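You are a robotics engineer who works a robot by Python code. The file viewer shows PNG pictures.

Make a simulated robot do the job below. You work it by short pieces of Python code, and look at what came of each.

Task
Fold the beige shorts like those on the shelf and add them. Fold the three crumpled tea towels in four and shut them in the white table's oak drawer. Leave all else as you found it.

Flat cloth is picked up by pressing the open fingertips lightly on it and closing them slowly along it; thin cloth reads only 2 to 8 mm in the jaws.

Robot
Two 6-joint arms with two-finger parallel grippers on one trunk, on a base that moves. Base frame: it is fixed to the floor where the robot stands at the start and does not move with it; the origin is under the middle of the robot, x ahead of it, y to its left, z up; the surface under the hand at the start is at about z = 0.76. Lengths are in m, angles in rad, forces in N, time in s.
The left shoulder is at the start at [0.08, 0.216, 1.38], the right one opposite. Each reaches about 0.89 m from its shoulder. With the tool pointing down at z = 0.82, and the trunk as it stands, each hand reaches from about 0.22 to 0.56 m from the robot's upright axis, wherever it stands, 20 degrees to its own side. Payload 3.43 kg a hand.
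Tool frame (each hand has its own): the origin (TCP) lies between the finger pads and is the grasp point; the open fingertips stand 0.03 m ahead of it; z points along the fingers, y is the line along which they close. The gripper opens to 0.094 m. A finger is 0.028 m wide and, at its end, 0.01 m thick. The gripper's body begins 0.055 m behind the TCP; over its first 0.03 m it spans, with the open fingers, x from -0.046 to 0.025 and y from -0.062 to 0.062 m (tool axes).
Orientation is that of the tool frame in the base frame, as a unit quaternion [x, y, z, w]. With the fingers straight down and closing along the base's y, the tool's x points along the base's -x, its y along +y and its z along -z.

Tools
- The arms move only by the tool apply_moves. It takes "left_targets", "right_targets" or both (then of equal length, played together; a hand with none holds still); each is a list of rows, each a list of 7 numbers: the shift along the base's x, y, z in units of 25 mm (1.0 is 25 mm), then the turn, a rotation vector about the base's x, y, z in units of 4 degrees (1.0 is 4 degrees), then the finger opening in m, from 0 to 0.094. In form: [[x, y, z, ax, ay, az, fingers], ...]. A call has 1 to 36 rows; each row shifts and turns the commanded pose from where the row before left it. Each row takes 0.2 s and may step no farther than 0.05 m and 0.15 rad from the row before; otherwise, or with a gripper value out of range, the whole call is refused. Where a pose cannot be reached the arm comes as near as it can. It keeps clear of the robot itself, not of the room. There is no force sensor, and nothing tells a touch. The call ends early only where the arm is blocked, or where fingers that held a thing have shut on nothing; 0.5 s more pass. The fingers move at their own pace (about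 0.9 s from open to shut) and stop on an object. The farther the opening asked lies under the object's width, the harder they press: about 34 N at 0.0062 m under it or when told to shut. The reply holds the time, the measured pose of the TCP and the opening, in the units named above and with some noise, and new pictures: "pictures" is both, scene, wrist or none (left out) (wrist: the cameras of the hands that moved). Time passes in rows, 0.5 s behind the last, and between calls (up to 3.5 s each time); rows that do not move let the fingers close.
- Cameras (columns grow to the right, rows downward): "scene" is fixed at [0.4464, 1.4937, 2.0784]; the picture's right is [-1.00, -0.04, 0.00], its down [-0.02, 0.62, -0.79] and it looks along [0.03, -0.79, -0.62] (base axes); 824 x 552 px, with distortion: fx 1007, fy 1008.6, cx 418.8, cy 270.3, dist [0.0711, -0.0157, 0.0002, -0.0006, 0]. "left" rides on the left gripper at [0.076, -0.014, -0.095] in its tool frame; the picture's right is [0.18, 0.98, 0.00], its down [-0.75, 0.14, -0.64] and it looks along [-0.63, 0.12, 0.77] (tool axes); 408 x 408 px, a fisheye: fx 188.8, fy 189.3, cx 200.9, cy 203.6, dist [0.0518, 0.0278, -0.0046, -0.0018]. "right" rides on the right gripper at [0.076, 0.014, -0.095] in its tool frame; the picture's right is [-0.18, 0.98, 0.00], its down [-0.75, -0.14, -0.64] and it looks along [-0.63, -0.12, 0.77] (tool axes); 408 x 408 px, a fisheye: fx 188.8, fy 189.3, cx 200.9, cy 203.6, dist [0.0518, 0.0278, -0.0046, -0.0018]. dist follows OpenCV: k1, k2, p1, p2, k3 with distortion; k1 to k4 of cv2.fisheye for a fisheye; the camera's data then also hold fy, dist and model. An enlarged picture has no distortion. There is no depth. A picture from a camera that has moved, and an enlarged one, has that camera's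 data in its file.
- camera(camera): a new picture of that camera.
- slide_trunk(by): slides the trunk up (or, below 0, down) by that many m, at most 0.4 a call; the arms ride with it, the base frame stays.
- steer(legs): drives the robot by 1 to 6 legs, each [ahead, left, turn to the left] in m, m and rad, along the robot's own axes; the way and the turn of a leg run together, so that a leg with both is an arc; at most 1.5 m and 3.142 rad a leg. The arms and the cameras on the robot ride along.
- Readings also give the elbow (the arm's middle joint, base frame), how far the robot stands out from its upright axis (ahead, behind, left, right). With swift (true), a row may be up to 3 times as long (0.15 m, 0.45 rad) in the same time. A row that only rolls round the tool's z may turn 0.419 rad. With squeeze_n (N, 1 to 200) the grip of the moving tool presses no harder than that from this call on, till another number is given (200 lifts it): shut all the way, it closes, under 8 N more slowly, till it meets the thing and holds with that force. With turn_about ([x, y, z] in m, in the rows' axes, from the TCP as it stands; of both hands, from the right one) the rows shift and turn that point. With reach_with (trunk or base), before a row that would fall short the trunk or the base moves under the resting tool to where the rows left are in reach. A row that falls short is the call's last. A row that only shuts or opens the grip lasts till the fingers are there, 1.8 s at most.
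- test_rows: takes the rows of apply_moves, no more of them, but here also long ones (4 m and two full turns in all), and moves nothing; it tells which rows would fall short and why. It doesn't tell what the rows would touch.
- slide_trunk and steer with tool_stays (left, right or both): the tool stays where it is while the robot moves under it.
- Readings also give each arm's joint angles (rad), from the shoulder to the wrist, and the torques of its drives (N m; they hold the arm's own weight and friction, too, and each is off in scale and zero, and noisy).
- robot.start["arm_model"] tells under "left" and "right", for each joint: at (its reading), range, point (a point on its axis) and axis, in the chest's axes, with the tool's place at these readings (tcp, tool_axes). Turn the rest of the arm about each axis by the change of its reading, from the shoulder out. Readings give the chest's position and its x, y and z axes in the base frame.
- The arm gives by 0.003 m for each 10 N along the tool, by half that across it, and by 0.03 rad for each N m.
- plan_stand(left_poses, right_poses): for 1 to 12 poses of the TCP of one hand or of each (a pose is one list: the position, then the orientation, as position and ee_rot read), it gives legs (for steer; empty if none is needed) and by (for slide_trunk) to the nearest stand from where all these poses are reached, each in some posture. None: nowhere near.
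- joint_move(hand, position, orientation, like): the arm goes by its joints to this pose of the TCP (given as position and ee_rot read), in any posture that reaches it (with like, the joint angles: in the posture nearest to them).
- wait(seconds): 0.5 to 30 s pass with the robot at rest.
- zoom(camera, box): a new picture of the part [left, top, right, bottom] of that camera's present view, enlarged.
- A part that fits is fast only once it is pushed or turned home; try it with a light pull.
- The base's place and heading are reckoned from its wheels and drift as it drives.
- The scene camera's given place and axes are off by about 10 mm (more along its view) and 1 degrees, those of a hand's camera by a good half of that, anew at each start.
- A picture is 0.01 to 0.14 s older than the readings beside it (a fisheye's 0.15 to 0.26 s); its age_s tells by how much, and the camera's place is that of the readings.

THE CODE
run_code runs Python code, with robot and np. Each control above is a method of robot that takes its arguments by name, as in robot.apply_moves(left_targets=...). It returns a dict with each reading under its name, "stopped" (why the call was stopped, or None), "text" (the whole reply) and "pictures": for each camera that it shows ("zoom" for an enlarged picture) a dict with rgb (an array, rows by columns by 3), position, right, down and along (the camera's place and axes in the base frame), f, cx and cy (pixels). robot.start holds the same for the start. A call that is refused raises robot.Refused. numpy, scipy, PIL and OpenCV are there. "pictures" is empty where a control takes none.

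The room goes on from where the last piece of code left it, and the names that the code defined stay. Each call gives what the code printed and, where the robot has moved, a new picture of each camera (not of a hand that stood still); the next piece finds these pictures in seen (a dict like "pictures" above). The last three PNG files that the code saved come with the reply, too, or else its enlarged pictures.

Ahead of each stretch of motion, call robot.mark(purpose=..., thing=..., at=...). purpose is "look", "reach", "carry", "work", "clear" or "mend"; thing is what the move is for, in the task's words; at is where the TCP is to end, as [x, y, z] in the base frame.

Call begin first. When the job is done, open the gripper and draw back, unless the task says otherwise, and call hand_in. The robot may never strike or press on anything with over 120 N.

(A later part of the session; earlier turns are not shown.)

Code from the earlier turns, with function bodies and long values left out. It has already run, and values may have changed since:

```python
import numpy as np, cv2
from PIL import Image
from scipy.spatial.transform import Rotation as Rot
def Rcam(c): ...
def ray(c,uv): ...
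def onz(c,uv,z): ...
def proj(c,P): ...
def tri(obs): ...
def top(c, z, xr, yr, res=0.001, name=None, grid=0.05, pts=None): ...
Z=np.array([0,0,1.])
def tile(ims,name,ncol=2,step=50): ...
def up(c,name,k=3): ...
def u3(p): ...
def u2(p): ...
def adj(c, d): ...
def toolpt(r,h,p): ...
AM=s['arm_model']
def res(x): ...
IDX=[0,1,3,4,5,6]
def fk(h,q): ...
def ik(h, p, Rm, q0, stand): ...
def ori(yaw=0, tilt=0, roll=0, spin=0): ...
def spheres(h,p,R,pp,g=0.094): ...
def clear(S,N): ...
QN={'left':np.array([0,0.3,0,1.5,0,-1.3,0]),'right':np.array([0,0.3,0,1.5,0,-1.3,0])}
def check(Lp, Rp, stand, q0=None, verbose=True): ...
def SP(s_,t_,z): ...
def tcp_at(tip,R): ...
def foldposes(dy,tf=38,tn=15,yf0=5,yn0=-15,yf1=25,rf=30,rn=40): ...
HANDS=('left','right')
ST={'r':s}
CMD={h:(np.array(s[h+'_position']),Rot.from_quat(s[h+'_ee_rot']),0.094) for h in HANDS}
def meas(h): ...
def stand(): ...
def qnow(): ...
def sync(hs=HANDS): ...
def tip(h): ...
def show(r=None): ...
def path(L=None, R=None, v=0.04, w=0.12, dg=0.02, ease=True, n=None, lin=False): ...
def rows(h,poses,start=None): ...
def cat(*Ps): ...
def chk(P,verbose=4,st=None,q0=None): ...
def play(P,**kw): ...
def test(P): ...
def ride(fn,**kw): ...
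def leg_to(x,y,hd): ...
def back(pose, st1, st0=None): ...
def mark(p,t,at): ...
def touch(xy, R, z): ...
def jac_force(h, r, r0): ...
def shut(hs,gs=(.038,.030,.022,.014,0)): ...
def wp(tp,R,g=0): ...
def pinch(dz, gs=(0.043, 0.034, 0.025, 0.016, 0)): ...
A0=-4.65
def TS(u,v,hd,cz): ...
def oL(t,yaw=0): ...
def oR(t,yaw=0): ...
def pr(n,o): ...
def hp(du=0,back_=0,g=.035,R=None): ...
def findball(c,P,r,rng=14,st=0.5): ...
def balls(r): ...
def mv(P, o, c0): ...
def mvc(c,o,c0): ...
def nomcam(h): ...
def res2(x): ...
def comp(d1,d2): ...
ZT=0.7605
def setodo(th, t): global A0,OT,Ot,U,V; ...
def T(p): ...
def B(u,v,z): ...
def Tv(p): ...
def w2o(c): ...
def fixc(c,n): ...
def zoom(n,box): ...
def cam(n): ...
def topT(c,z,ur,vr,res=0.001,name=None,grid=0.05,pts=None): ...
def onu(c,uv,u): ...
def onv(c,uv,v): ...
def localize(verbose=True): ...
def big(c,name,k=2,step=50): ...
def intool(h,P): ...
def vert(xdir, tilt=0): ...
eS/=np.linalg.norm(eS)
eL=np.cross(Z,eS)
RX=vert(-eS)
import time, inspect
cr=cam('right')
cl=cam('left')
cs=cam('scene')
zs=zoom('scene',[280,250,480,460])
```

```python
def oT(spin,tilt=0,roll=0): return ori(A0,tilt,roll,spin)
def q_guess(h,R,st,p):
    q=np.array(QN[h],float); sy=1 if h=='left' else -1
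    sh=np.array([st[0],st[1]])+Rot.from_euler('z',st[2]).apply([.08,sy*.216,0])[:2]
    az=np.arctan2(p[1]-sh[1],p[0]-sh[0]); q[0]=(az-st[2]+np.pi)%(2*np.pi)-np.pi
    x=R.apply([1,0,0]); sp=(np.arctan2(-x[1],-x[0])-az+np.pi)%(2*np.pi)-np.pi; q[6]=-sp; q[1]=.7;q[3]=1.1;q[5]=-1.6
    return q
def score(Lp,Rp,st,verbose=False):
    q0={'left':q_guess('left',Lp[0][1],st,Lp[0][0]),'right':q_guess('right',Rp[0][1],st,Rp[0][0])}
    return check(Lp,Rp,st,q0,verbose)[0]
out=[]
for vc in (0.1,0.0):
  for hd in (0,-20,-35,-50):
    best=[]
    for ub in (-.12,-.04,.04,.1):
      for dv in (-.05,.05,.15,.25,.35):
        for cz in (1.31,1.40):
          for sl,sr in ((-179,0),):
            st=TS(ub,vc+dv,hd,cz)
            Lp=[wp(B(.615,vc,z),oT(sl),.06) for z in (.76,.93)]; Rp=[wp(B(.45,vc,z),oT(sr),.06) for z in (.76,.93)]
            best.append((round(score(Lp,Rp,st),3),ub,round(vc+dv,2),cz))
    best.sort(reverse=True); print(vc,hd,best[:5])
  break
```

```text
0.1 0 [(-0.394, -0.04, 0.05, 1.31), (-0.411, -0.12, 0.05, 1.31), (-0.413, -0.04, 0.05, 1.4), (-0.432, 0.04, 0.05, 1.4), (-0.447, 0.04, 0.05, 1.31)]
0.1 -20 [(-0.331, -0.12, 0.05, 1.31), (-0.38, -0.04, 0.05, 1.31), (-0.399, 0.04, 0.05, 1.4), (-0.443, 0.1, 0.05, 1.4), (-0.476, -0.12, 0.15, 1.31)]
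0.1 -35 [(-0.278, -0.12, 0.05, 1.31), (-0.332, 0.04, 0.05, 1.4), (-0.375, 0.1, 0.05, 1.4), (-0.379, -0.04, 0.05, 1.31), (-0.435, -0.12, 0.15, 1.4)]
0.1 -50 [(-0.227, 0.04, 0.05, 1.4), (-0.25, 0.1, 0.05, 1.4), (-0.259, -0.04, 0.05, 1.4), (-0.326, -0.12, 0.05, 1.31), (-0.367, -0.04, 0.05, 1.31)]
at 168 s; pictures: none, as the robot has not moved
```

```python
print(np.round(AM['left']['axis'],2),np.round(AM['right']['axis'],2), AM['left']['at'],AM['right']['at'])
def q_guess(h,R,st,p):
    q=np.array(QN[h],float); sy=1 if h=='left' else -1
    sh=np.array([st[0],st[1]])+Rot.from_euler('z',st[2]).apply([.08,sy*.216,0])[:2]
    az=np.arctan2(p[1]-sh[1],p[0]-sh[0]); a=(az-st[2]+np.pi)%(2*np.pi)-np.pi; q[0]=a
    x=R.apply([1,0,0]); sp=(np.arctan2(-x[1],-x[0])-az+np.pi)%(2*np.pi)-np.pi; q[6]=np.clip(sy*sp,-2.9,2.9); q[1]=.7;q[3]=1.1;q[5]=-1.6
    return q
for h in HANDS: print(q_guess(h,CMD[h][1],stand(),CMD[h][0]).round(2), qnow()[h])
st=TS(-.04,.25,-35,1.35)
Lp=[wp(B(.615,.1,z),oT(-179),.06) for z in (.76,.93)]; Rp=[wp(B(.45,.1,z),oT(0),.06) for z in (.76,.93)]
score(Lp,Rp,st,True)
```

```text
[[-0.    0.    1.  ]
 [-0.28 -0.96  0.  ]
 [ 0.    0.    0.  ]
 [-0.28 -0.96  0.  ]
 [-0.87  0.25 -0.42]
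 [-0.28 -0.96 -0.  ]
 [-0.    0.    1.  ]] [[ 0.    0.   -1.  ]
 [-0.06 -1.    0.  ]
 [ 0.    0.    0.  ]
 [-0.06 -1.    0.  ]
 [ 0.95 -0.06  0.29]
 [-0.07 -1.    0.  ]
 [-0.   -0.   -1.  ]] [-0.28117, 0.24627, 0.0, 1.75301, -0.00035, -1.99858, 0.28082] [0.06493, 0.31538, 0.0, 1.55247, -0.0014, -1.87309, -0.06353]
[-0.39  0.7   0.    1.1   0.   -1.6  -0.35] [-0.387  0.644  0.     1.077  0.    -1.717 -0.347]
[ 0.03  0.7   0.    1.1   0.   -1.6  -1.54] [-0.033  0.714  0.     0.752 -0.023 -0.841 -1.522]
 0 l e0.000 q[ 0.07  0.59  0.85 -0.   -1.45 -2.58] dq0.25 m0.42 (0.048, 'table', 'finger') | r e0.000 q[-0.74  0.64  0.78  0.   -1.42  0.13] dq1.49 m0.59 (0.048, 'table', 'finger') | arms 0.006 fore/fore
 1 l e0.000 q[ 0.07  0.61  1.37 -0.   -1.98 -2.58] dq0.53 m0.03 (0.045, 'shelf', 'cam') | r e0.000 q[-0.74  0.64  1.32  0.   -1.95  0.13] dq0.54 m0.05 (0.218, 'table', 'finger') | arms 0.007 fore/flange
at 168 s; pictures: none, as the robot has not moved
```

```python
def q_guess(h,R,st,p):
    q=np.array(QN[h],float); sy=1 if h=='left' else -1
    sh=np.array([st[0],st[1]])+Rot.from_euler('z',st[2]).apply([.08,sy*.216,0])[:2]
    az=np.arctan2(p[1]-sh[1],p[0]-sh[0]); a=(az-st[2]+np.pi)%(2*np.pi)-np.pi; q[0]=sy*a
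    x=R.apply([1,0,0]); sp=(np.arctan2(-x[1],-x[0])-az+np.pi)%(2*np.pi)-np.pi; q[6]=np.clip(sy*sp,-2.9,2.9); q[1]=.7;q[3]=1.1;q[5]=-1.6
    return q
t0=time.time()
for vc in (0.1,):
  for hd in (0,-20,-35,-50):
    best=[]
    for ub in (-.04,.04,.1):
      for dv in (.05,.15,.25,.35):
        for cz in (1.35,1.45):
            st=TS(ub,vc+dv,hd,cz)
            Lp=[wp(B(.615,vc,z),oT(-179),.06) for z in (.76,.92)]; Rp=[wp(B(.45,vc,z),oT(0),.06) for z in (.76,.92)]
            best.append((round(score(Lp,Rp,st),3),ub,round(vc+dv,2),cz))
    best.sort(reverse=True); print(vc,hd,best[:6])
print(time.time()-t0)
# drawer
for hd in (0,-20,-35,-50):
    best=[]
    for ub in (-.3,-.2,-.1,0):
      for vb in (-.2,-.1,0,.1):
        for cz in (1.25,1.35):
            st=TS(ub,vb,hd,cz)
            Lp=[wp(B(.325,v_,z),oT(-179),.0) for v_,z in ((-.45,.85),(-.38,.75))]; Rp=[wp(B(.16,v_,z),oT(0),.0) for v_,z in ((-.45,.85),(-.38,.75))]
            best.append((round(score(Lp,Rp,st),3),ub,vb,cz))
    best.sort(reverse=True); print('drawer',hd,best[:6])
```

```text
0.1 0 [(np.float64(0.0), 0.1, 0.15, 1.45), (-0.123, 0.04, 0.15, 1.45), (-0.132, -0.04, 0.15, 1.35), (-0.138, 0.1, 0.25, 1.45), (-0.227, 0.04, 0.15, 1.35), (-0.246, 0.04, 0.25, 1.45)]
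0.1 -20 [(np.float64(0.017), 0.1, 0.25, 1.45), (np.float64(0.003), 0.1, 0.15, 1.45), (np.float64(-0.007), 0.04, 0.15, 1.45), (np.float64(-0.009), -0.04, 0.15, 1.35), (-0.052, -0.04, 0.25, 1.35), (-0.065, 0.04, 0.25, 1.45)]
0.1 -35 [(np.float64(0.022), 0.1, 0.25, 1.45), (np.float64(0.021), 0.1, 0.35, 1.45), (np.float64(0.012), 0.04, 0.25, 1.45), (np.float64(0.005), -0.04, 0.25, 1.35), (np.float64(-0.001), 0.1, 0.15, 1.45), (np.float64(-0.011), 0.04, 0.15, 1.45)]
0.1 -50 [(np.float64(0.026), 0.1, 0.35, 1.45), (np.float64(0.018), 0.1, 0.25, 1.45), (np.float64(0.009), 0.04, 0.45, 1.35), (np.float64(-0.012), 0.1, 0.15, 1.45), (-0.038, 0.04, 0.35, 1.45), (-0.042, 0.04, 0.25, 1.45)]
2.6449220180511475
drawer 0 [(np.float64(0.018), 0, -0.1, 1.35), (np.float64(0.012), -0.1, -0.2, 1.35), (np.float64(0.006), 0, -0.2, 1.35), (-0.054, -0.2, -0.2, 1.35), (-0.094, -0.1, -0.1, 1.35), (-0.219, 0, 0, 1.35)]
drawer -20 [(np.float64(0.016), 0, -0.2, 1.35), (np.float64(0.009), 0, -0.1, 1.35), (np.float64(0.003), -0.2, -0.2, 1.35), (np.float64(0.002), -0.1, -0.2, 1.35), (np.float64(0.001), -0.1, -0.1, 1.35), (-0.05, -0.2, -0.1, 1.35)]
drawer -35 [(np.float64(0.016), -0.3, -0.2, 1.35), (np.float64(0.012), -0.2, -0.1, 1.35), (np.float64(0.009), -0.2, -0.2, 1.35), (np.float64(0.006), 0, -0.2, 1.35), (np.float64(0.006), -0.1, 0, 1.35), (np.float64(0.003), 0, -0.1, 1.35)]
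drawer -50 [(np.float64(0.035), -0.2, 0, 1.35), (np.float64(0.027), -0.3, -0.1, 1.35), (np.float64(0.024), -0.2, -0.1, 1.35), (np.float64(0.015), -0.3, -0.1, 1.25), (np.float64(0.014), -0.1, 0, 1.35), (np.float64(0.014), -0.2, -0.2, 1.35)]
at 168 s; pictures: none, as the robot has not moved
```

```python
Y=B(.4584,.1048,ZT+.003)
gX=Y+eS*.0145+eL*.019
pD=touch(gX[:2],RX,ZT-.002)
P=path(L=[(pD+Z*.022,RX,.03),(pD,RX,.03)],v=[.03,.012])
w,q=chk(P,0)
mark('reach','green tea towel',pD)
play(P); show()
play(pinch({'left':0},gs=(.022,.014,0))); show()
RA_hi=ori(A0+15,60,0,-100); RL_hi=oL(60)
Lw=[wp(B(.485,.125,.84),ori(A0,8,0,-52)),wp(B(.48,.19,1.04),ori(A0,38,0,-75)),wp(B(.45,.23,1.225),RL_hi)]
Rw=[wp(B(.645,-.075,.87),ori(A0,38,0,55)),wp(B(.56,-.055,1.05),ori(A0+8,50,0,-25)),wp(B(.45,-.025,1.225),RA_hi)]
P=path(Lw,Rw,w=.14); chk(P,3)
print([round(float(np.linalg.norm(a[0]+a[1].apply([0,0,.03])-b[0]-b[1].apply([0,0,.03]))),3) for a,b in zip(P['left'],P['right'])])
```

```text
rows 5 worst 0.046
t 168.7 stopped None stand [-0.1196  0.1267 -0.066   1.3099]
left p [0.4904 0.0762 0.7918] T [0.4813 0.1091 0.7918] err [-0.6 -0.1  3.3] rot [-0.1 -0.3 -0.1] g 0.0296 q [-0.4   0.7   0.79  0.   -1.49 -0.33] tq [ 0.82 12.72  5.74 -0.07  0.34  0.08]
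right p [ 0.643  -0.1194  0.8238] T [ 0.6473 -0.0752  0.8238] err [-0.  -0.2 -0.5] rot [0.4 0.1 0. ] g 0.0023 q [-0.03  0.71  0.75 -0.02 -0.84 -1.52] tq [ 0.32 20.49  7.5   0.05  0.82 -0.14]
t 171.1 stopped None stand [-0.1196  0.1267 -0.066   1.3098]
left p [0.4908 0.0759 0.7918] T [0.4817 0.1089 0.7918] err [-0.2 -0.4  3.6] rot [-0.3 -0.4 -0.1] g 0.0 q [-0.4   0.7   0.79  0.   -1.49 -0.33] tq [ 0.37 12.2   5.27  0.    0.11  0.08]
right p [ 0.643  -0.1195  0.8239] T [ 0.6474 -0.0753  0.8239] err [-0.  -0.3 -0.4] rot [0.4 0.1 0. ] g 0.0023 q [-0.03  0.71  0.75 -0.02 -0.84 -1.52] tq [ 0.35 20.19  7.78  0.04  0.73 -0.13]
 0 l e0.000 q[-0.4   0.7   0.81 -0.01 -1.5  -0.35] dq0.02 m0.51 (0.053, 'table', 'finger') | r e0.000 q[-0.04  0.7   0.8  -0.03 -0.86 -1.46] dq0.06 m0.76 (0.078, 'table', 'body') | arms 0.101 fore/fore
 3 l e0.000 q[-0.4   0.6   1.14 -0.04 -1.65 -0.47] dq0.10 m0.36 (0.103, 'table', 'finger') | r e0.000 q[-0.04  0.62  1.07 -0.03 -1.03 -1.09] dq0.13 m0.97 (0.122, 'table', 'body') | arms 0.111 fore/fore
 6 l e0.000 q[-0.4   0.53  1.42 -0.1  -1.75 -0.61] dq0.10 m0.26 (0.159, 'table', 'finger') | r e0.000 q[-0.03  0.55  1.33  0.02 -1.19 -0.71] dq0.12 m0.82 (0.168, 'shelf', 'body') | arms 0.118 body/body
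 9 l e0.000 q[-0.39  0.48  1.69 -0.18 -1.8  -0.78] dq0.08 m0.20 (0.219, 'table', 'finger') | r e0.000 q[-0.02  0.49  1.58  0.07 -1.32 -0.33] dq0.13 m0.68 (0.179, 'shelf', 'body') | arms 0.128 body/body
12 l e0.000 q[-0.37  0.45  1.91 -0.22 -1.83 -0.97] dq0.07 m0.17 (0.258, 'shelf', 'body') | r e0.000 q[-0.03  0.45  1.81  0.09 -1.44  0.09] dq0.14 m0.57 (0.19, 'shelf', 'finger') | arms 0.142 body/body
15 l e0.000 q[-0.36  0.45  2.09 -0.24 -1.85 -1.13] dq0.05 m0.15 (0.272, 'shelf', 'finger') | r e0.000 q[-0.03  0.44  2.    0.1  -1.57  0.51] dq0.14 m0.44 (0.206, 'shelf', 'finger') | arms 0.147 body/cam
18 l e0.000 q[-0.35  0.49  2.22 -0.28 -1.9  -1.28] dq0.05 m0.11 (0.281, 'shelf', 'finger') | r e0.000 q[-0.03  0.47  2.17  0.16 -1.72  0.93] dq0.15 m0.29 (0.234, 'drawer', 'upper') | arms 0.134 body/cam
21 l e0.000 q[-0.34  0.55  2.33 -0.3  -1.94 -1.42] dq0.05 m0.07 (0.288, 'table', 'upper') | r e0.000 q[-0.04  0.53  2.33  0.19 -1.87  1.38] dq0.15 m0.14 (0.246, 'drawer', 'upper') | arms 0.131 body/cam
24 l e0.000 q[-0.34  0.6   2.4  -0.31 -1.97 -1.52] dq0.02 m0.04 (0.289, 'table', 'upper') | r e0.000 q[-0.06  0.59  2.44  0.18 -1.99  1.72] dq0.06 m0.02 (0.262, 'drawer', 'upper') | arms 0.137 body/cam
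rows 25 worst 0.003
[0.263, 0.262, 0.26, 0.259, 0.258, 0.257, 0.256, 0.255, 0.255, 0.256, 0.256, 0.257, 0.257, 0.258, 0.258, 0.258, 0.257, 0.257, 0.257, 0.257, 0.256, 0.256, 0.256, 0.255, 0.255]
at 171 s; pictures: scene, left
```

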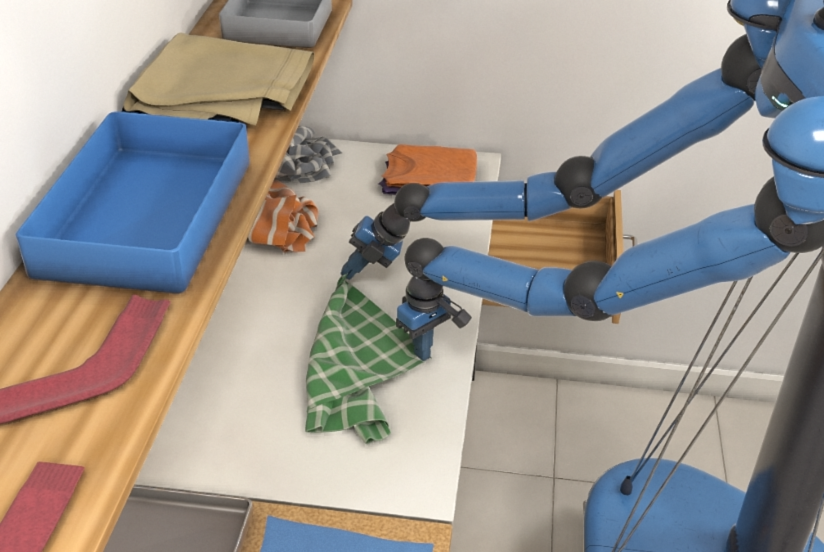

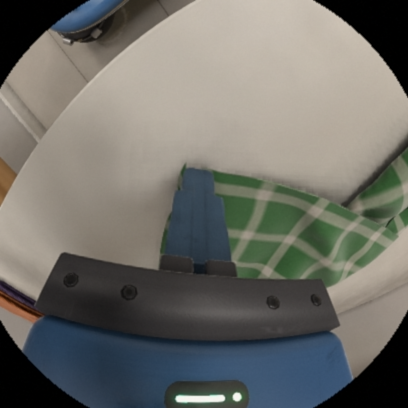

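```python
z1=zoom('left',[140,120,280,260]); z2=zoom('scene',[380,310,470,400]); cl=cam('left')
tile([z1,z2],'t1.png',2)
topT(cl,ZT+.003,(0.38,0.75),(-0.1,0.4),0.0006,'t2.png')
```

```text
at 171 s; pictures: t1.png, t2.png
```

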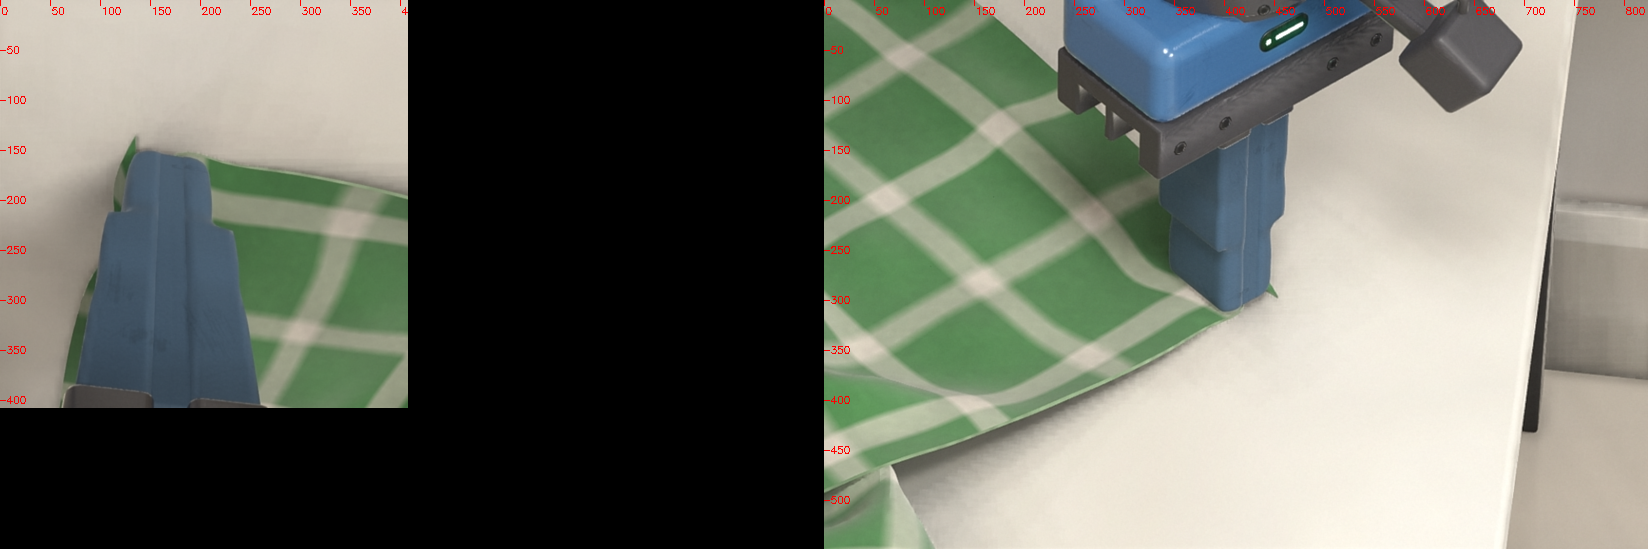

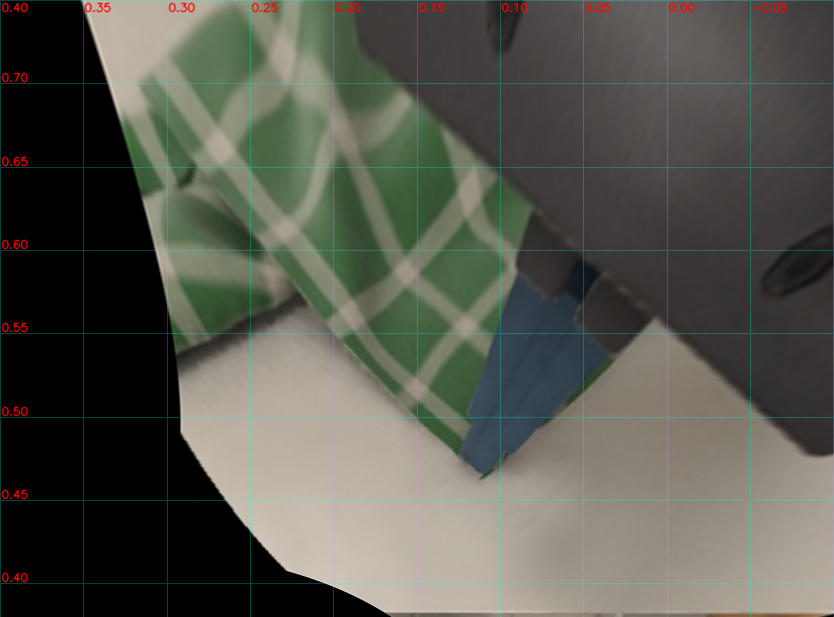

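```python
p,R,g=CMD['left']
p1=p+Z*.026+eL*.018
mark('mend','green tea towel',p1)
P={'left':[(p+Z*.010,R,0),(p+Z*.020+eL*.005,R,.02),(p+Z*.025+eL*.013,R,.044),(p1,R,.044)]}
play(P); show()
cl=cam('left'); z2=zoom('scene',[380,310,470,400]); z1=zoom('left',[130,110,280,260])
tile([z1,z2],'t1.png',2)
topT(cl,ZT+.003,(0.42,0.6),(0.02,0.24),0.0003,'t2.png',grid=.02)
```

```text
t 172.5 stopped None stand [-0.1196  0.1267 -0.066   1.3097]
left p [0.5031 0.0894 0.8149] T [0.493  0.1232 0.8149] err [-0.8  0.6  0.7] rot [-0.3 -0.  -0.1] g 0.0441 q [-0.37  0.71  0.85  0.   -1.56 -0.36] tq [ 0.78 15.27  8.17 -0.1  -0.04  0.08]
right p [ 0.6434 -0.1196  0.8235] T [ 0.6478 -0.0754  0.8235] err [ 0.4 -0.4 -0.8] rot [0.4 0.1 0. ] g 0.0023 q [-0.03  0.71  0.75 -0.02 -0.84 -1.52] tq [ 0.27 20.37  7.8   0.03  0.73 -0.12]
at 173 s; pictures: scene, left, t1.png, t2.png
```

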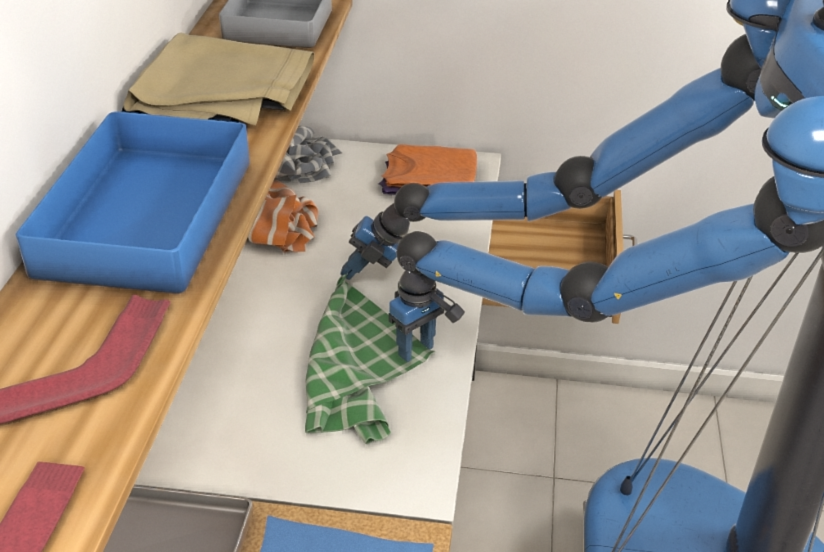

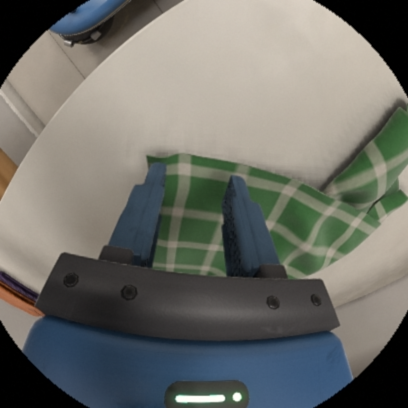

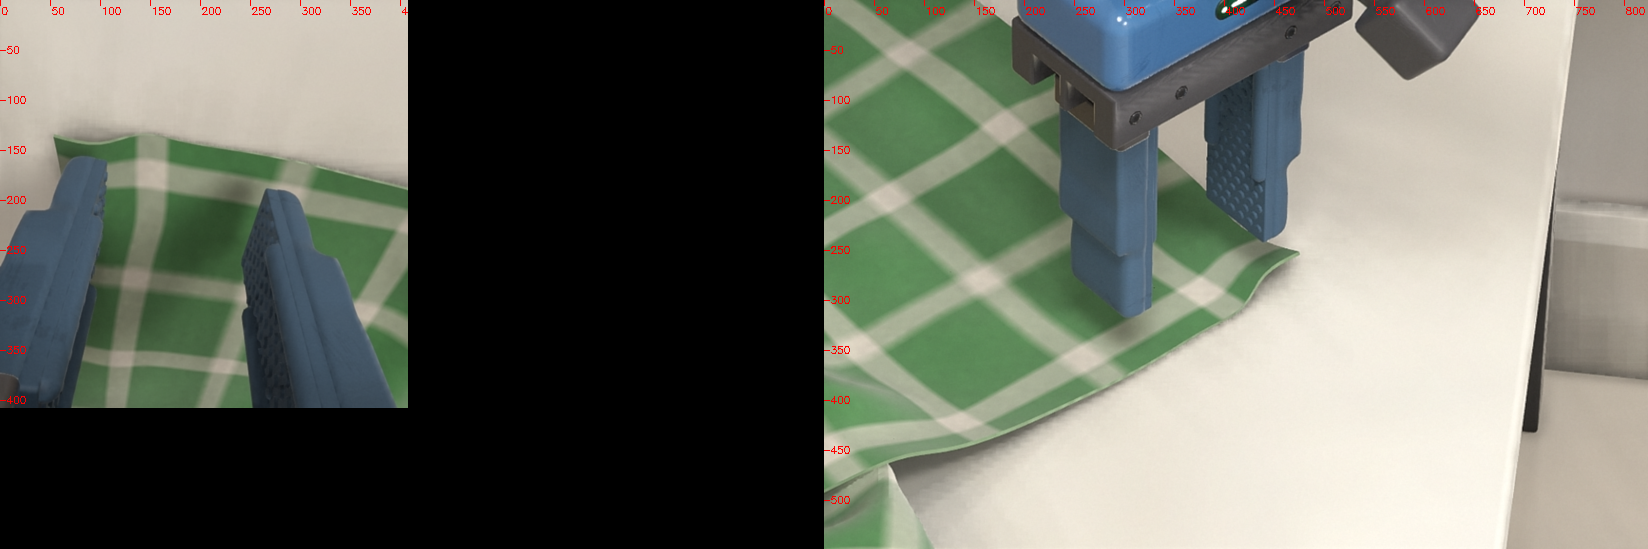

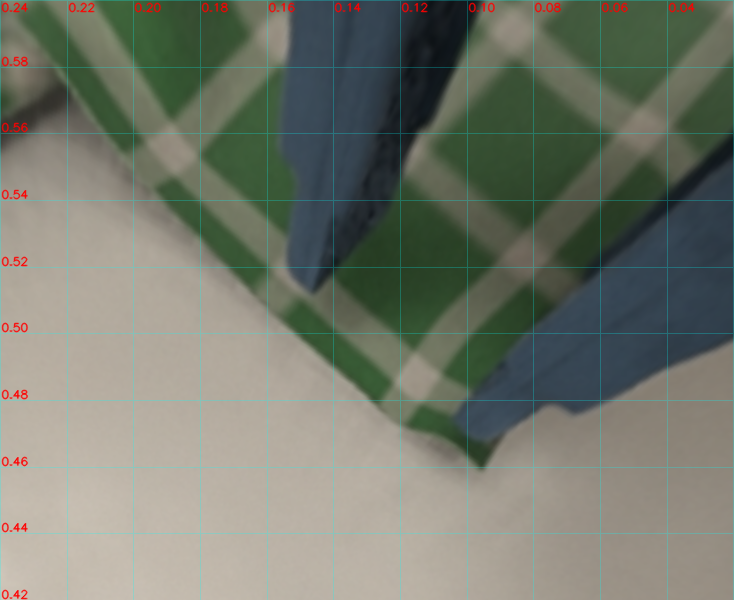

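```python
Yp,e=tri([(z1,[[54,135]]),(z2,[[475,253]])]); print(T(Yp),e)
k2,e=tri([(z1,[[150,133]]),(z2,[[412,308]])]); print(T(k2),e, (k2-Yp)@eL,(k2-Yp)@eS)
p,R,g=CMD['left']; print('now',(p-Yp)@eL,(p-Yp)@eS)
gX=Yp+eS*.016+eL*.031
pD=touch(gX[:2],RX,ZT-.0015); print(T(pD))
mark('reach','green tea towel',pD)
P={'left':[(pD+Z*.016,RX,.044),(pD+Z*.006,RX,.044),(pD,RX,.044)]}
play(P); show()
play(pinch({'left':0},gs=(.039,.034,.029,.024,.019,.014,0))); show()
z2=zoom('scene',[380,310,470,400]); z1=zoom('left',[130,110,280,260])
tile([z1,z2],'t1.png',2)
```

```text
[0.4575 0.0985 0.768 ] [0.0006222742325339945, 0.0006222742325337769]
[0.4737 0.1237 0.7653] [0.00021666145545750363, 0.00021666145545756992] 0.029616455295759285 -0.00474473341633609
now 0.04233551161787825 0.010959352116104873
[0.4901 0.1109 0.789 ]
t 173.5 stopped None stand [-0.1196  0.1267 -0.066   1.3098]
left p [0.499  0.0776 0.7919] T [0.4898 0.1111 0.7919] err [-0.3  0.3  2.9] rot [-0.2 -0.2 -0.1] g 0.0441 q [-0.39  0.74  0.72  0.   -1.46 -0.34] tq [-0.25 13.22  6.28  0.04  0.09  0.1 ]
right p [ 0.643  -0.1193  0.8239] T [ 0.6473 -0.0751  0.8239] err [-0.  -0.1 -0.4] rot [0.4 0.1 0. ] g 0.0023 q [-0.03  0.71  0.75 -0.02 -0.84 -1.52] tq [ 0.44 20.37  7.82  0.05  0.69 -0.12]
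t 181.5 stopped None stand [-0.1196  0.1267 -0.066   1.3098]
left p [0.4987 0.0771 0.7918] T [0.4895 0.1106 0.7918] err [-0.6 -0.2  3.5] rot [-0.2 -0.2  0. ] g 0.0036 q [-0.39  0.74  0.73  0.   -1.46 -0.34] tq [ 0.95 12.34  5.53 -0.14 -0.1   0.07]
right p [ 0.6431 -0.1196  0.8239] T [ 0.6475 -0.0754  0.8239] err [ 0.1 -0.4 -0.4] rot [0.4 0.1 0. ] g 0.0023 q [-0.03  0.71  0.75 -0.02 -0.84 -1.52] tq [ 0.17 20.16  7.74  0.03  0.72 -0.12]
at 182 s; pictures: scene, left, t1.png
```

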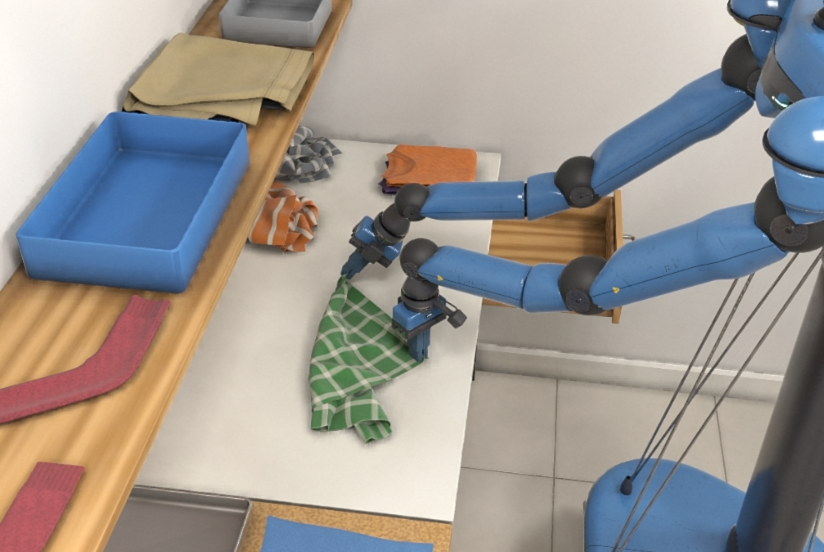

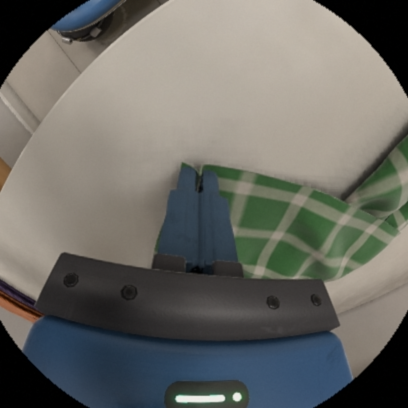

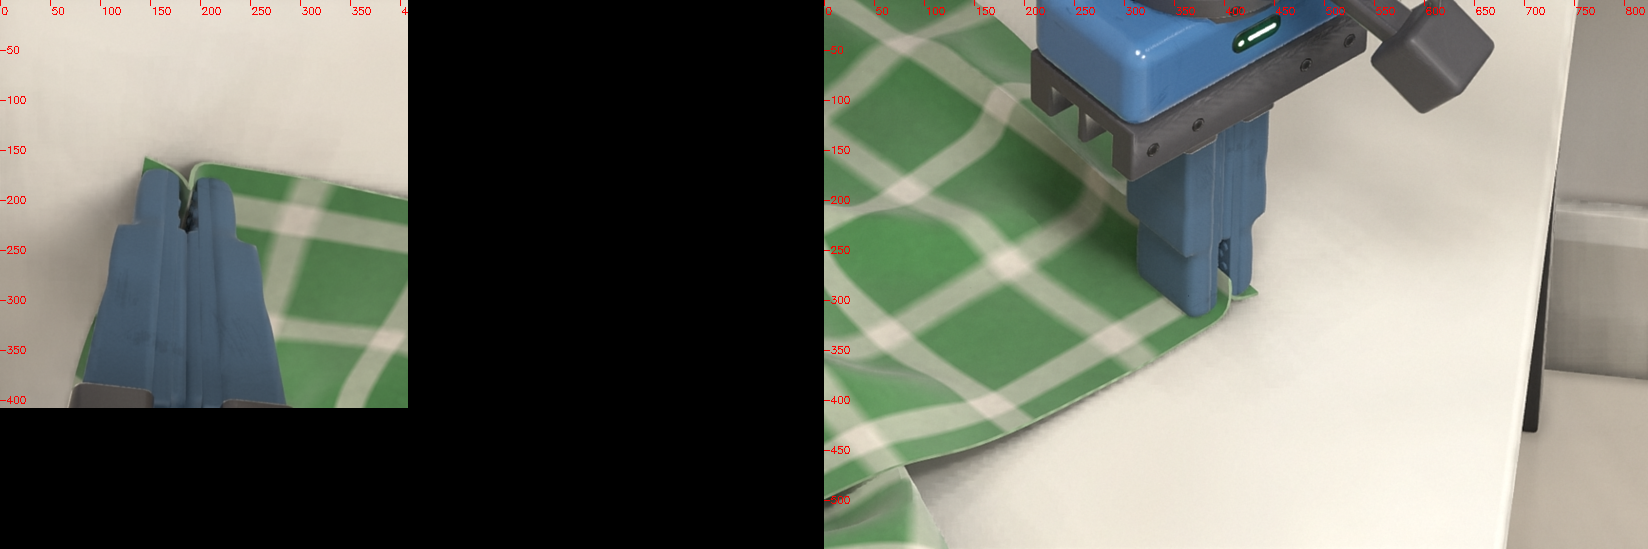

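```python
RA_hi=ori(A0+15,62,0,-100); RL_hi=oL(62)
Lw=[wp(B(.49,.125,.84),ori(A0,8,0,-52)),wp(B(.48,.19,1.04),ori(A0,39,0,-75)),wp(B(.45,.23,1.215),RL_hi)]
Rw=[wp(B(.645,-.072,.87),ori(A0,38,0,55)),wp(B(.56,-.052,1.05),ori(A0+8,51,0,-25)),wp(B(.45,-.025,1.215),RA_hi)]
P=path(Lw,Rw,w=.14); w,q=chk(P,0)
if w>0:
    mark('work','green tea towel',P['left'][-1][0]); play(P); show()
    zs=zoom('scene',[330,130,560,420]); tile([zs],'t1.png',1)
```

```text
rows 25 worst 0.014
t 187.0 stopped None stand [-0.1196  0.1267 -0.066   1.3097]
left p [0.4405 0.2011 1.2302] T [0.4227 0.2302 1.2302] err [-0.8  0.3  1.1] rot [ 0.1  0.1 -0.4] g 0.0025 q [-0.34  0.55  2.43 -0.31 -1.9  -1.52] tq [ 0.4  10.57  3.41 -0.13  1.4   0.07]
right p [ 0.4247 -0.061   1.2288] T [ 0.4255 -0.0324  1.2288] err [ 1.  -0.6 -0.3] rot [-0.1  0.2 -0.3] g 0.0023 q [-0.06  0.54  2.46  0.18 -1.92  1.72] tq [ 0.59 13.22  3.41  0.16  1.25 -0.08]
at 188 s; pictures: scene, right, left, t1.png
```

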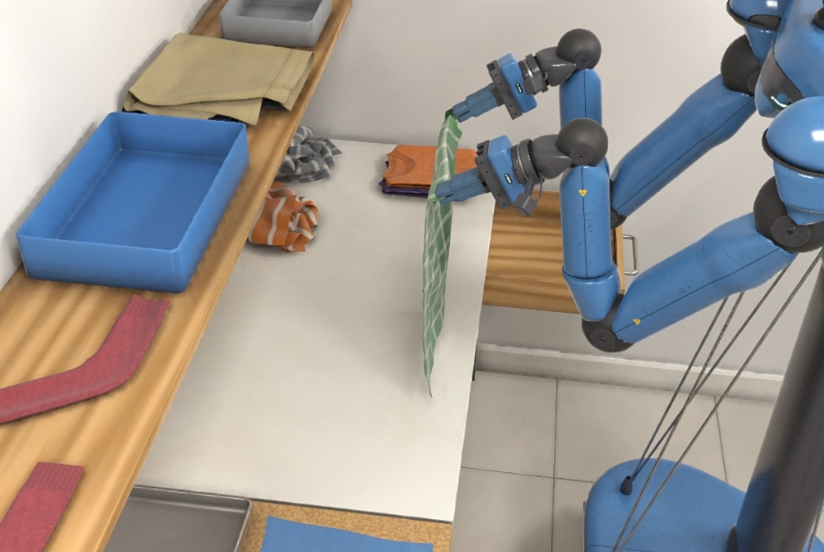

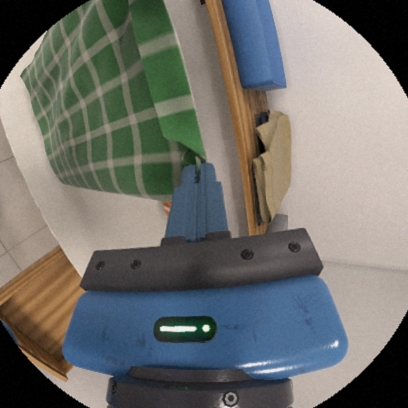

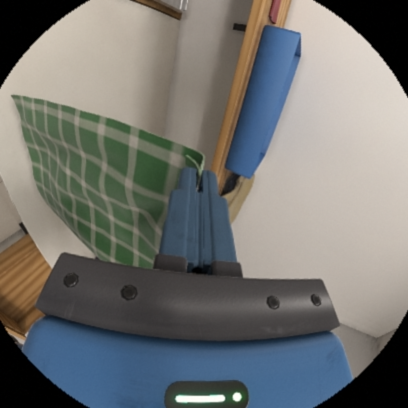

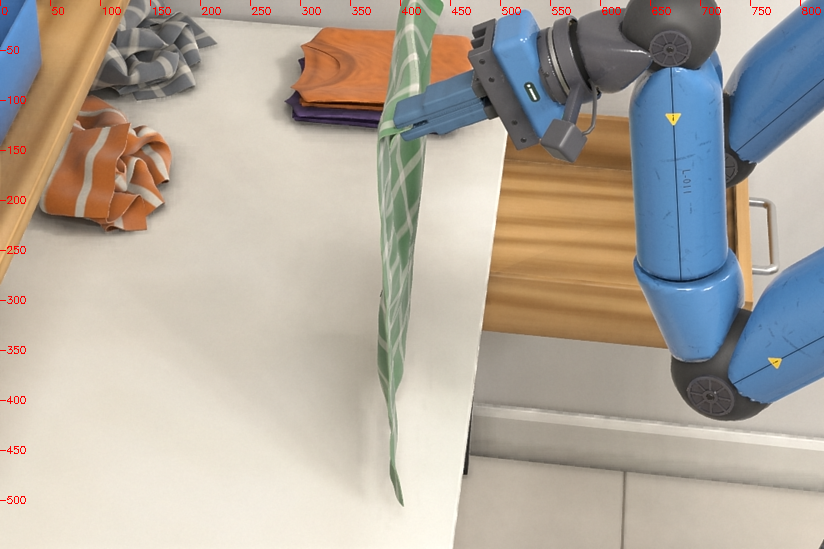

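```python
cs=cam('scene'); cl=cam('left'); cr=cam('right')
big(cr,'t1.png',3,100); big(cl,'t2.png',3,100)
zs=zoom('scene',[400,90,520,220]); tile([zs],'t3.png',1)
pr('BL',[(cs,[[431,397]]),(cl,[[13,96]]),(cr,[[20,77]])])
pr('BR',[(cl,[[63,228]]),(cr,[[63,183]])])
```

```text
BL [0.4456 0.2506 0.7964] [0.0016 0.0035 0.0051]
BR [ 0.4302 -0.0141  0.9231] [0.0076 0.0076]
at 195 s; pictures: t1.png, t2.png, t3.png
```

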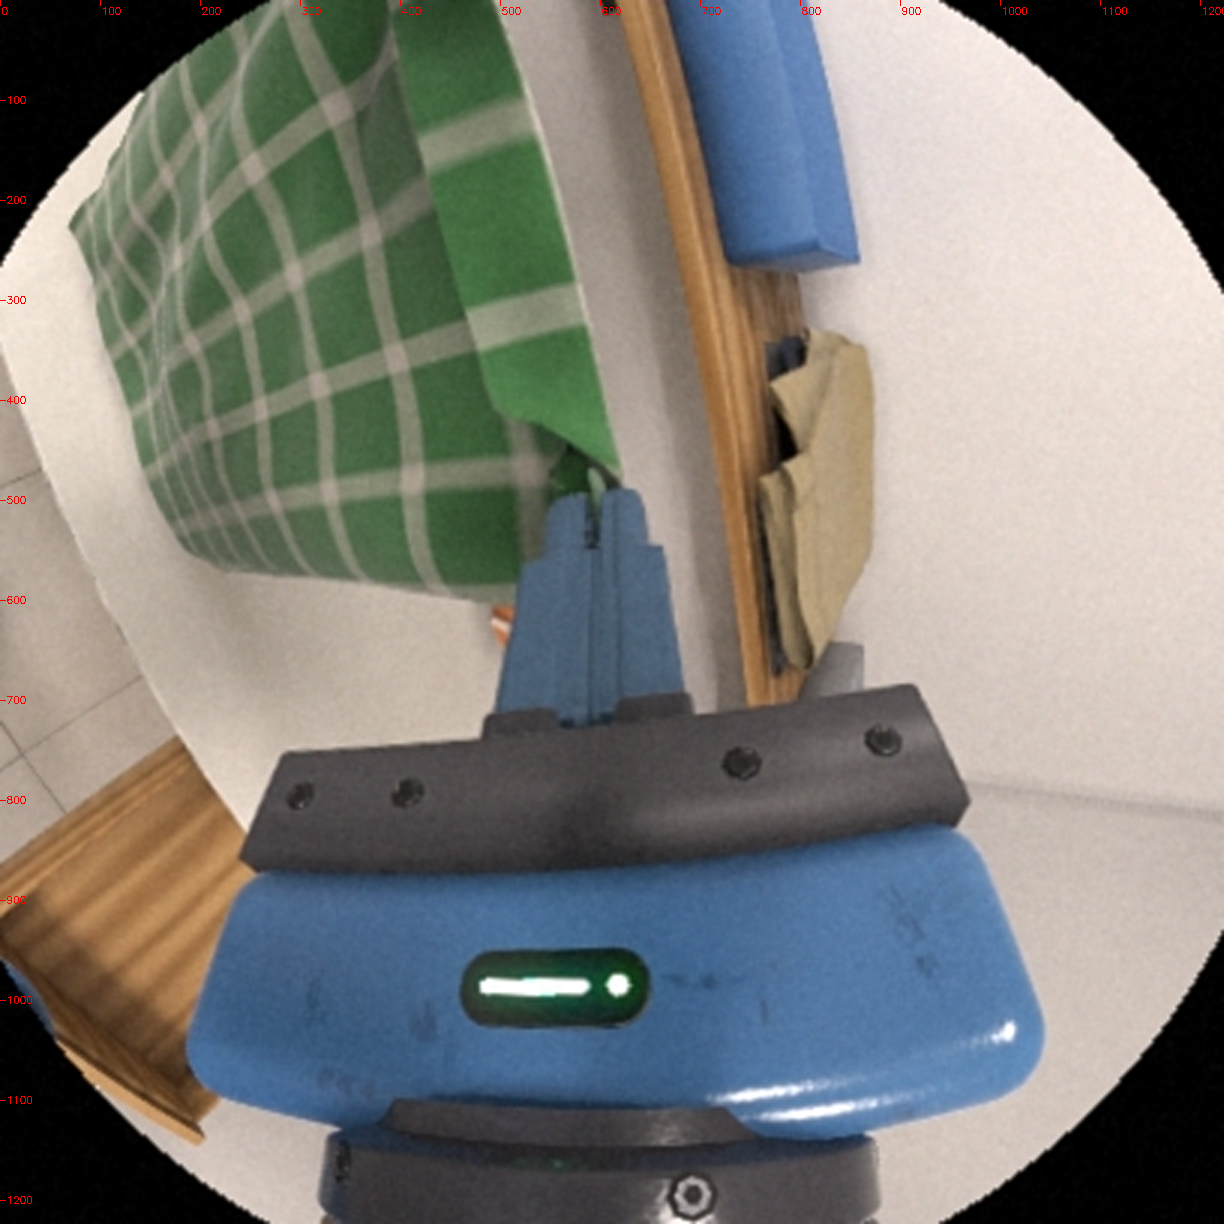

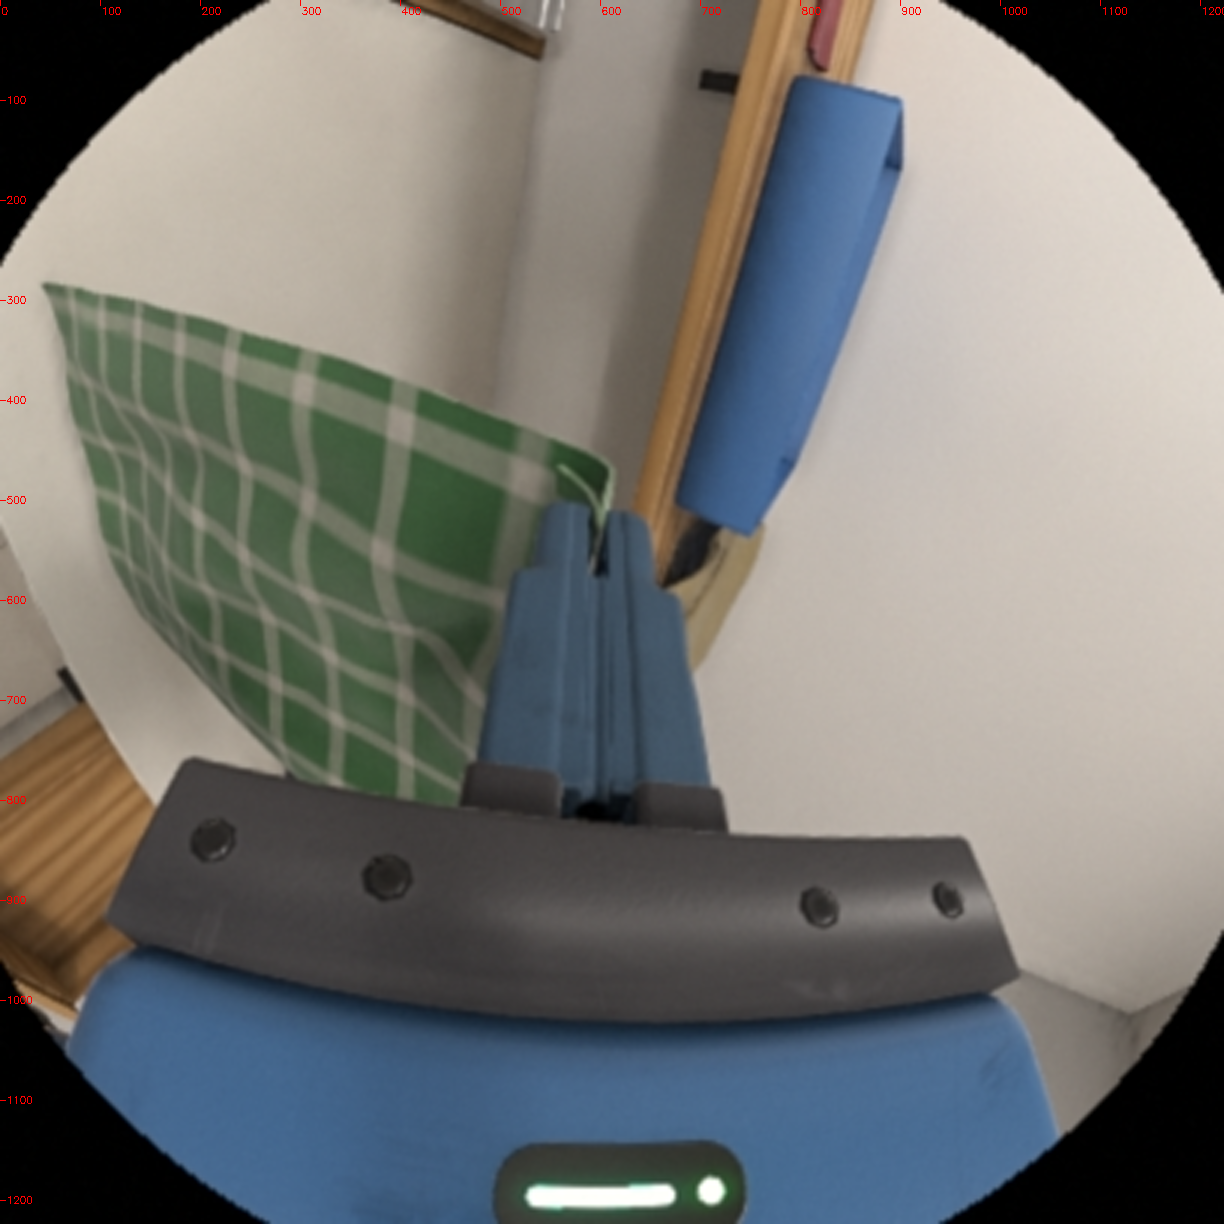

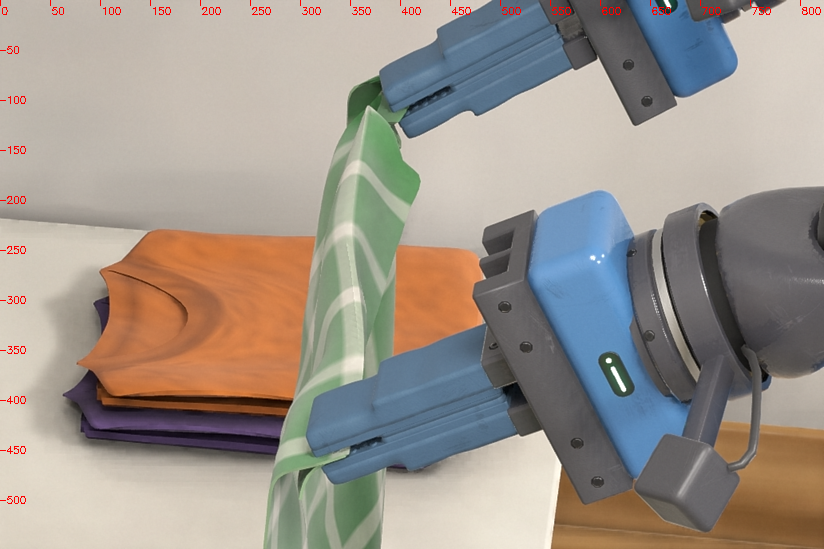

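```python
vl,vr=.23,-.025
Lw=[wp(B(.452,vl,1.182),oL(59)),wp(B(.55,vl,1.07),oL(46)),wp(B(.648,vl,.958),oL(34))]
Rw=[wp(B(.452,vr,1.182),ori(A0+15,59,0,-95)),wp(B(.55,vr,1.07),ori(A0+8,45,-8,-65)),wp(B(.648,vr,.958),ori(A0,30,-18,-35))]
P=path(Lw,Rw,v=.03); w,q=chk(P,3)
if w>0:
    mark('work','green tea towel',P['left'][-1][0]); play(P); show()
    zs=zoom('scene',[300,200,520,440]); tile([zs],'t1.png',1)
```

```text
0 l e0.000 q[-0.34  0.52  2.41 -0.3  -1.88 -1.5 ] dq0.03 m0.13 (0.289, 'table', 'upper') | r e0.000 q[-0.06  0.51  2.45  0.18 -1.9   1.68] dq0.04 m0.11 (0.243, 'drawer', 'upper') | arms 0.137 body/cam
 3 l e0.000 q[-0.29  0.45  2.25 -0.24 -1.78 -1.45] dq0.08 m0.22 (0.273, 'shelf', 'finger') | r e0.000 q[-0.05  0.44  2.28  0.21 -1.79  1.4 ] dq0.10 m0.21 (0.229, 'drawer', 'upper') | arms 0.137 body/cam
 6 l e0.000 q[-0.24  0.52  1.92 -0.17 -1.65 -1.42] dq0.11 m0.35 (0.202, 'shelf', 'finger') | r e0.000 q[-0.04  0.52  1.94  0.21 -1.68  1.09] dq0.12 m0.33 (0.201, 'shelf', 'finger') | arms 0.143 body/cam
 9 l e0.000 q[-0.2   0.61  1.57 -0.13 -1.51 -1.41] dq0.13 m0.49 (0.146, 'shelf', 'body') | r e0.000 q[-0.01  0.62  1.56  0.29 -1.54  0.8 ] dq0.14 m0.46 (0.154, 'shelf', 'body') | arms 0.161 body/cam
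12 l e0.000 q[-0.18  0.73  1.23 -0.1  -1.38 -1.4 ] dq0.07 m0.63 (0.103, 'shelf', 'body') | r e0.000 q[ 0.    0.76  1.18  0.32 -1.42  0.56] dq0.08 m0.59 (0.115, 'shelf', 'body') | arms 0.175 body/cam
rows 13 worst 0.016
t 198.1 stopped None stand [-0.1196  0.1267 -0.066   1.3097]
left p [0.6474 0.1864 0.9841] T [0.6301 0.2302 0.9841] err [-1.1  0.2  1.2] rot [ 0.   0.  -0.3] g 0.0025 q [-0.18  0.73  1.25 -0.1  -1.39 -1.41] tq [ 0.61 15.62  9.43 -0.19  0.62  0.03]
right p [ 0.6326 -0.0782  0.9814] T [ 0.6341 -0.0348  0.9814] err [ 0.3 -0.6 -1.3] rot [ 0.2 -0.4 -0.2] g 0.0023 q [ 0.    0.75  1.19  0.32 -1.41  0.56] tq [ 0.   20.15  8.05  0.41  0.56 -0.05]
at 198 s; pictures: scene, right, left, t1.png
```

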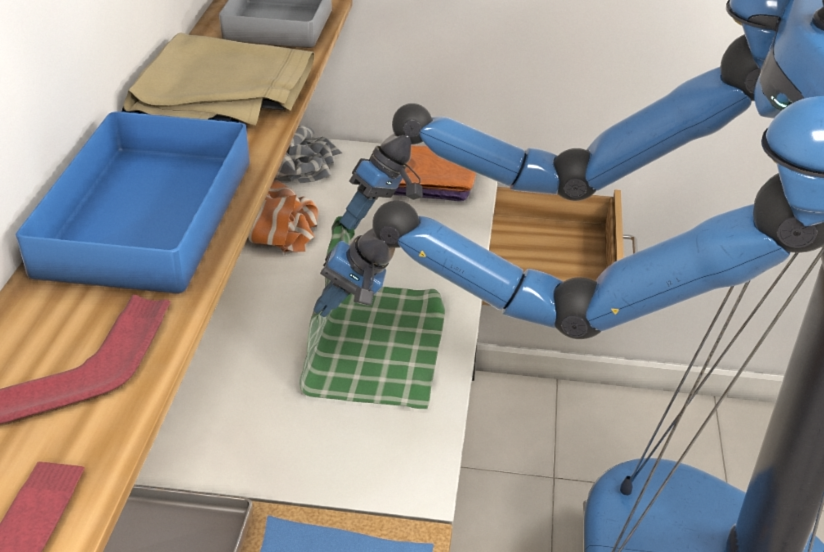

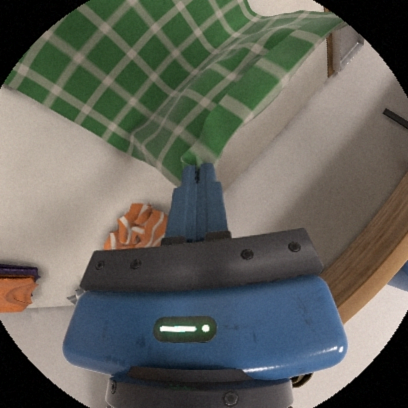

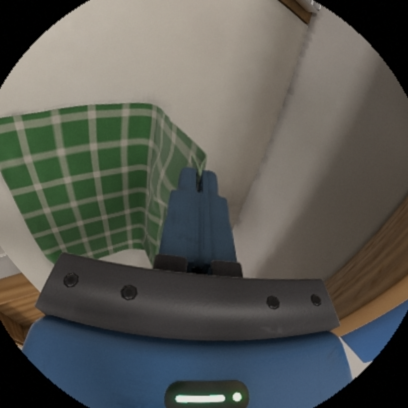

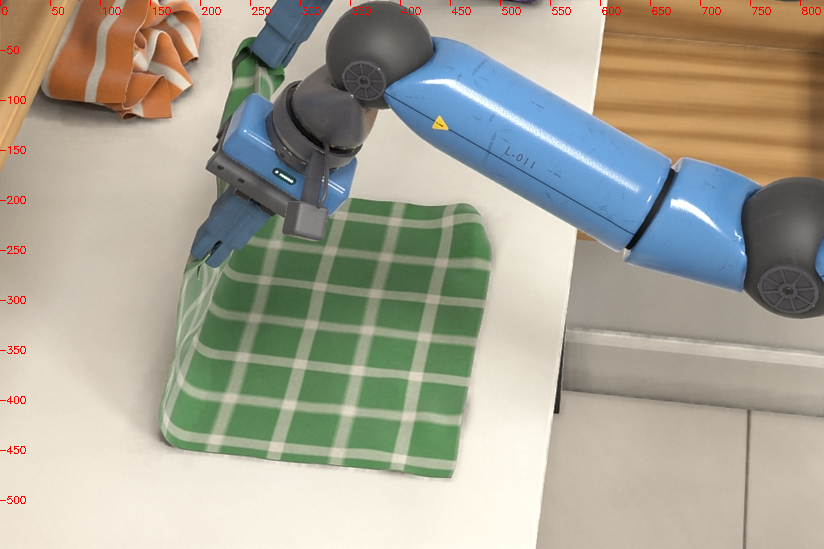

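```python
cs=cam('scene'); cl=cam('left'); cr=cam('right')
a=topT(zs,ZT+.002,(0.38,0.72),(-0.1,0.3),0.0007); b=topT(cr,ZT+.002,(0.38,0.72),(-0.1,0.3),0.0007); c=topT(cl,ZT+.002,(0.38,0.72),(-0.1,0.3),0.0007)
tile([a,b,c],'t1.png',3,0)
z1=zoom('scene',[405,270,465,320]); z2=zoom('right',[150,110,260,200]); z3=zoom('scene',[315,205,375,265]); tile([z1,z2,z3],'t2.png',3)
```

```text
at 198 s; pictures: t1.png
```

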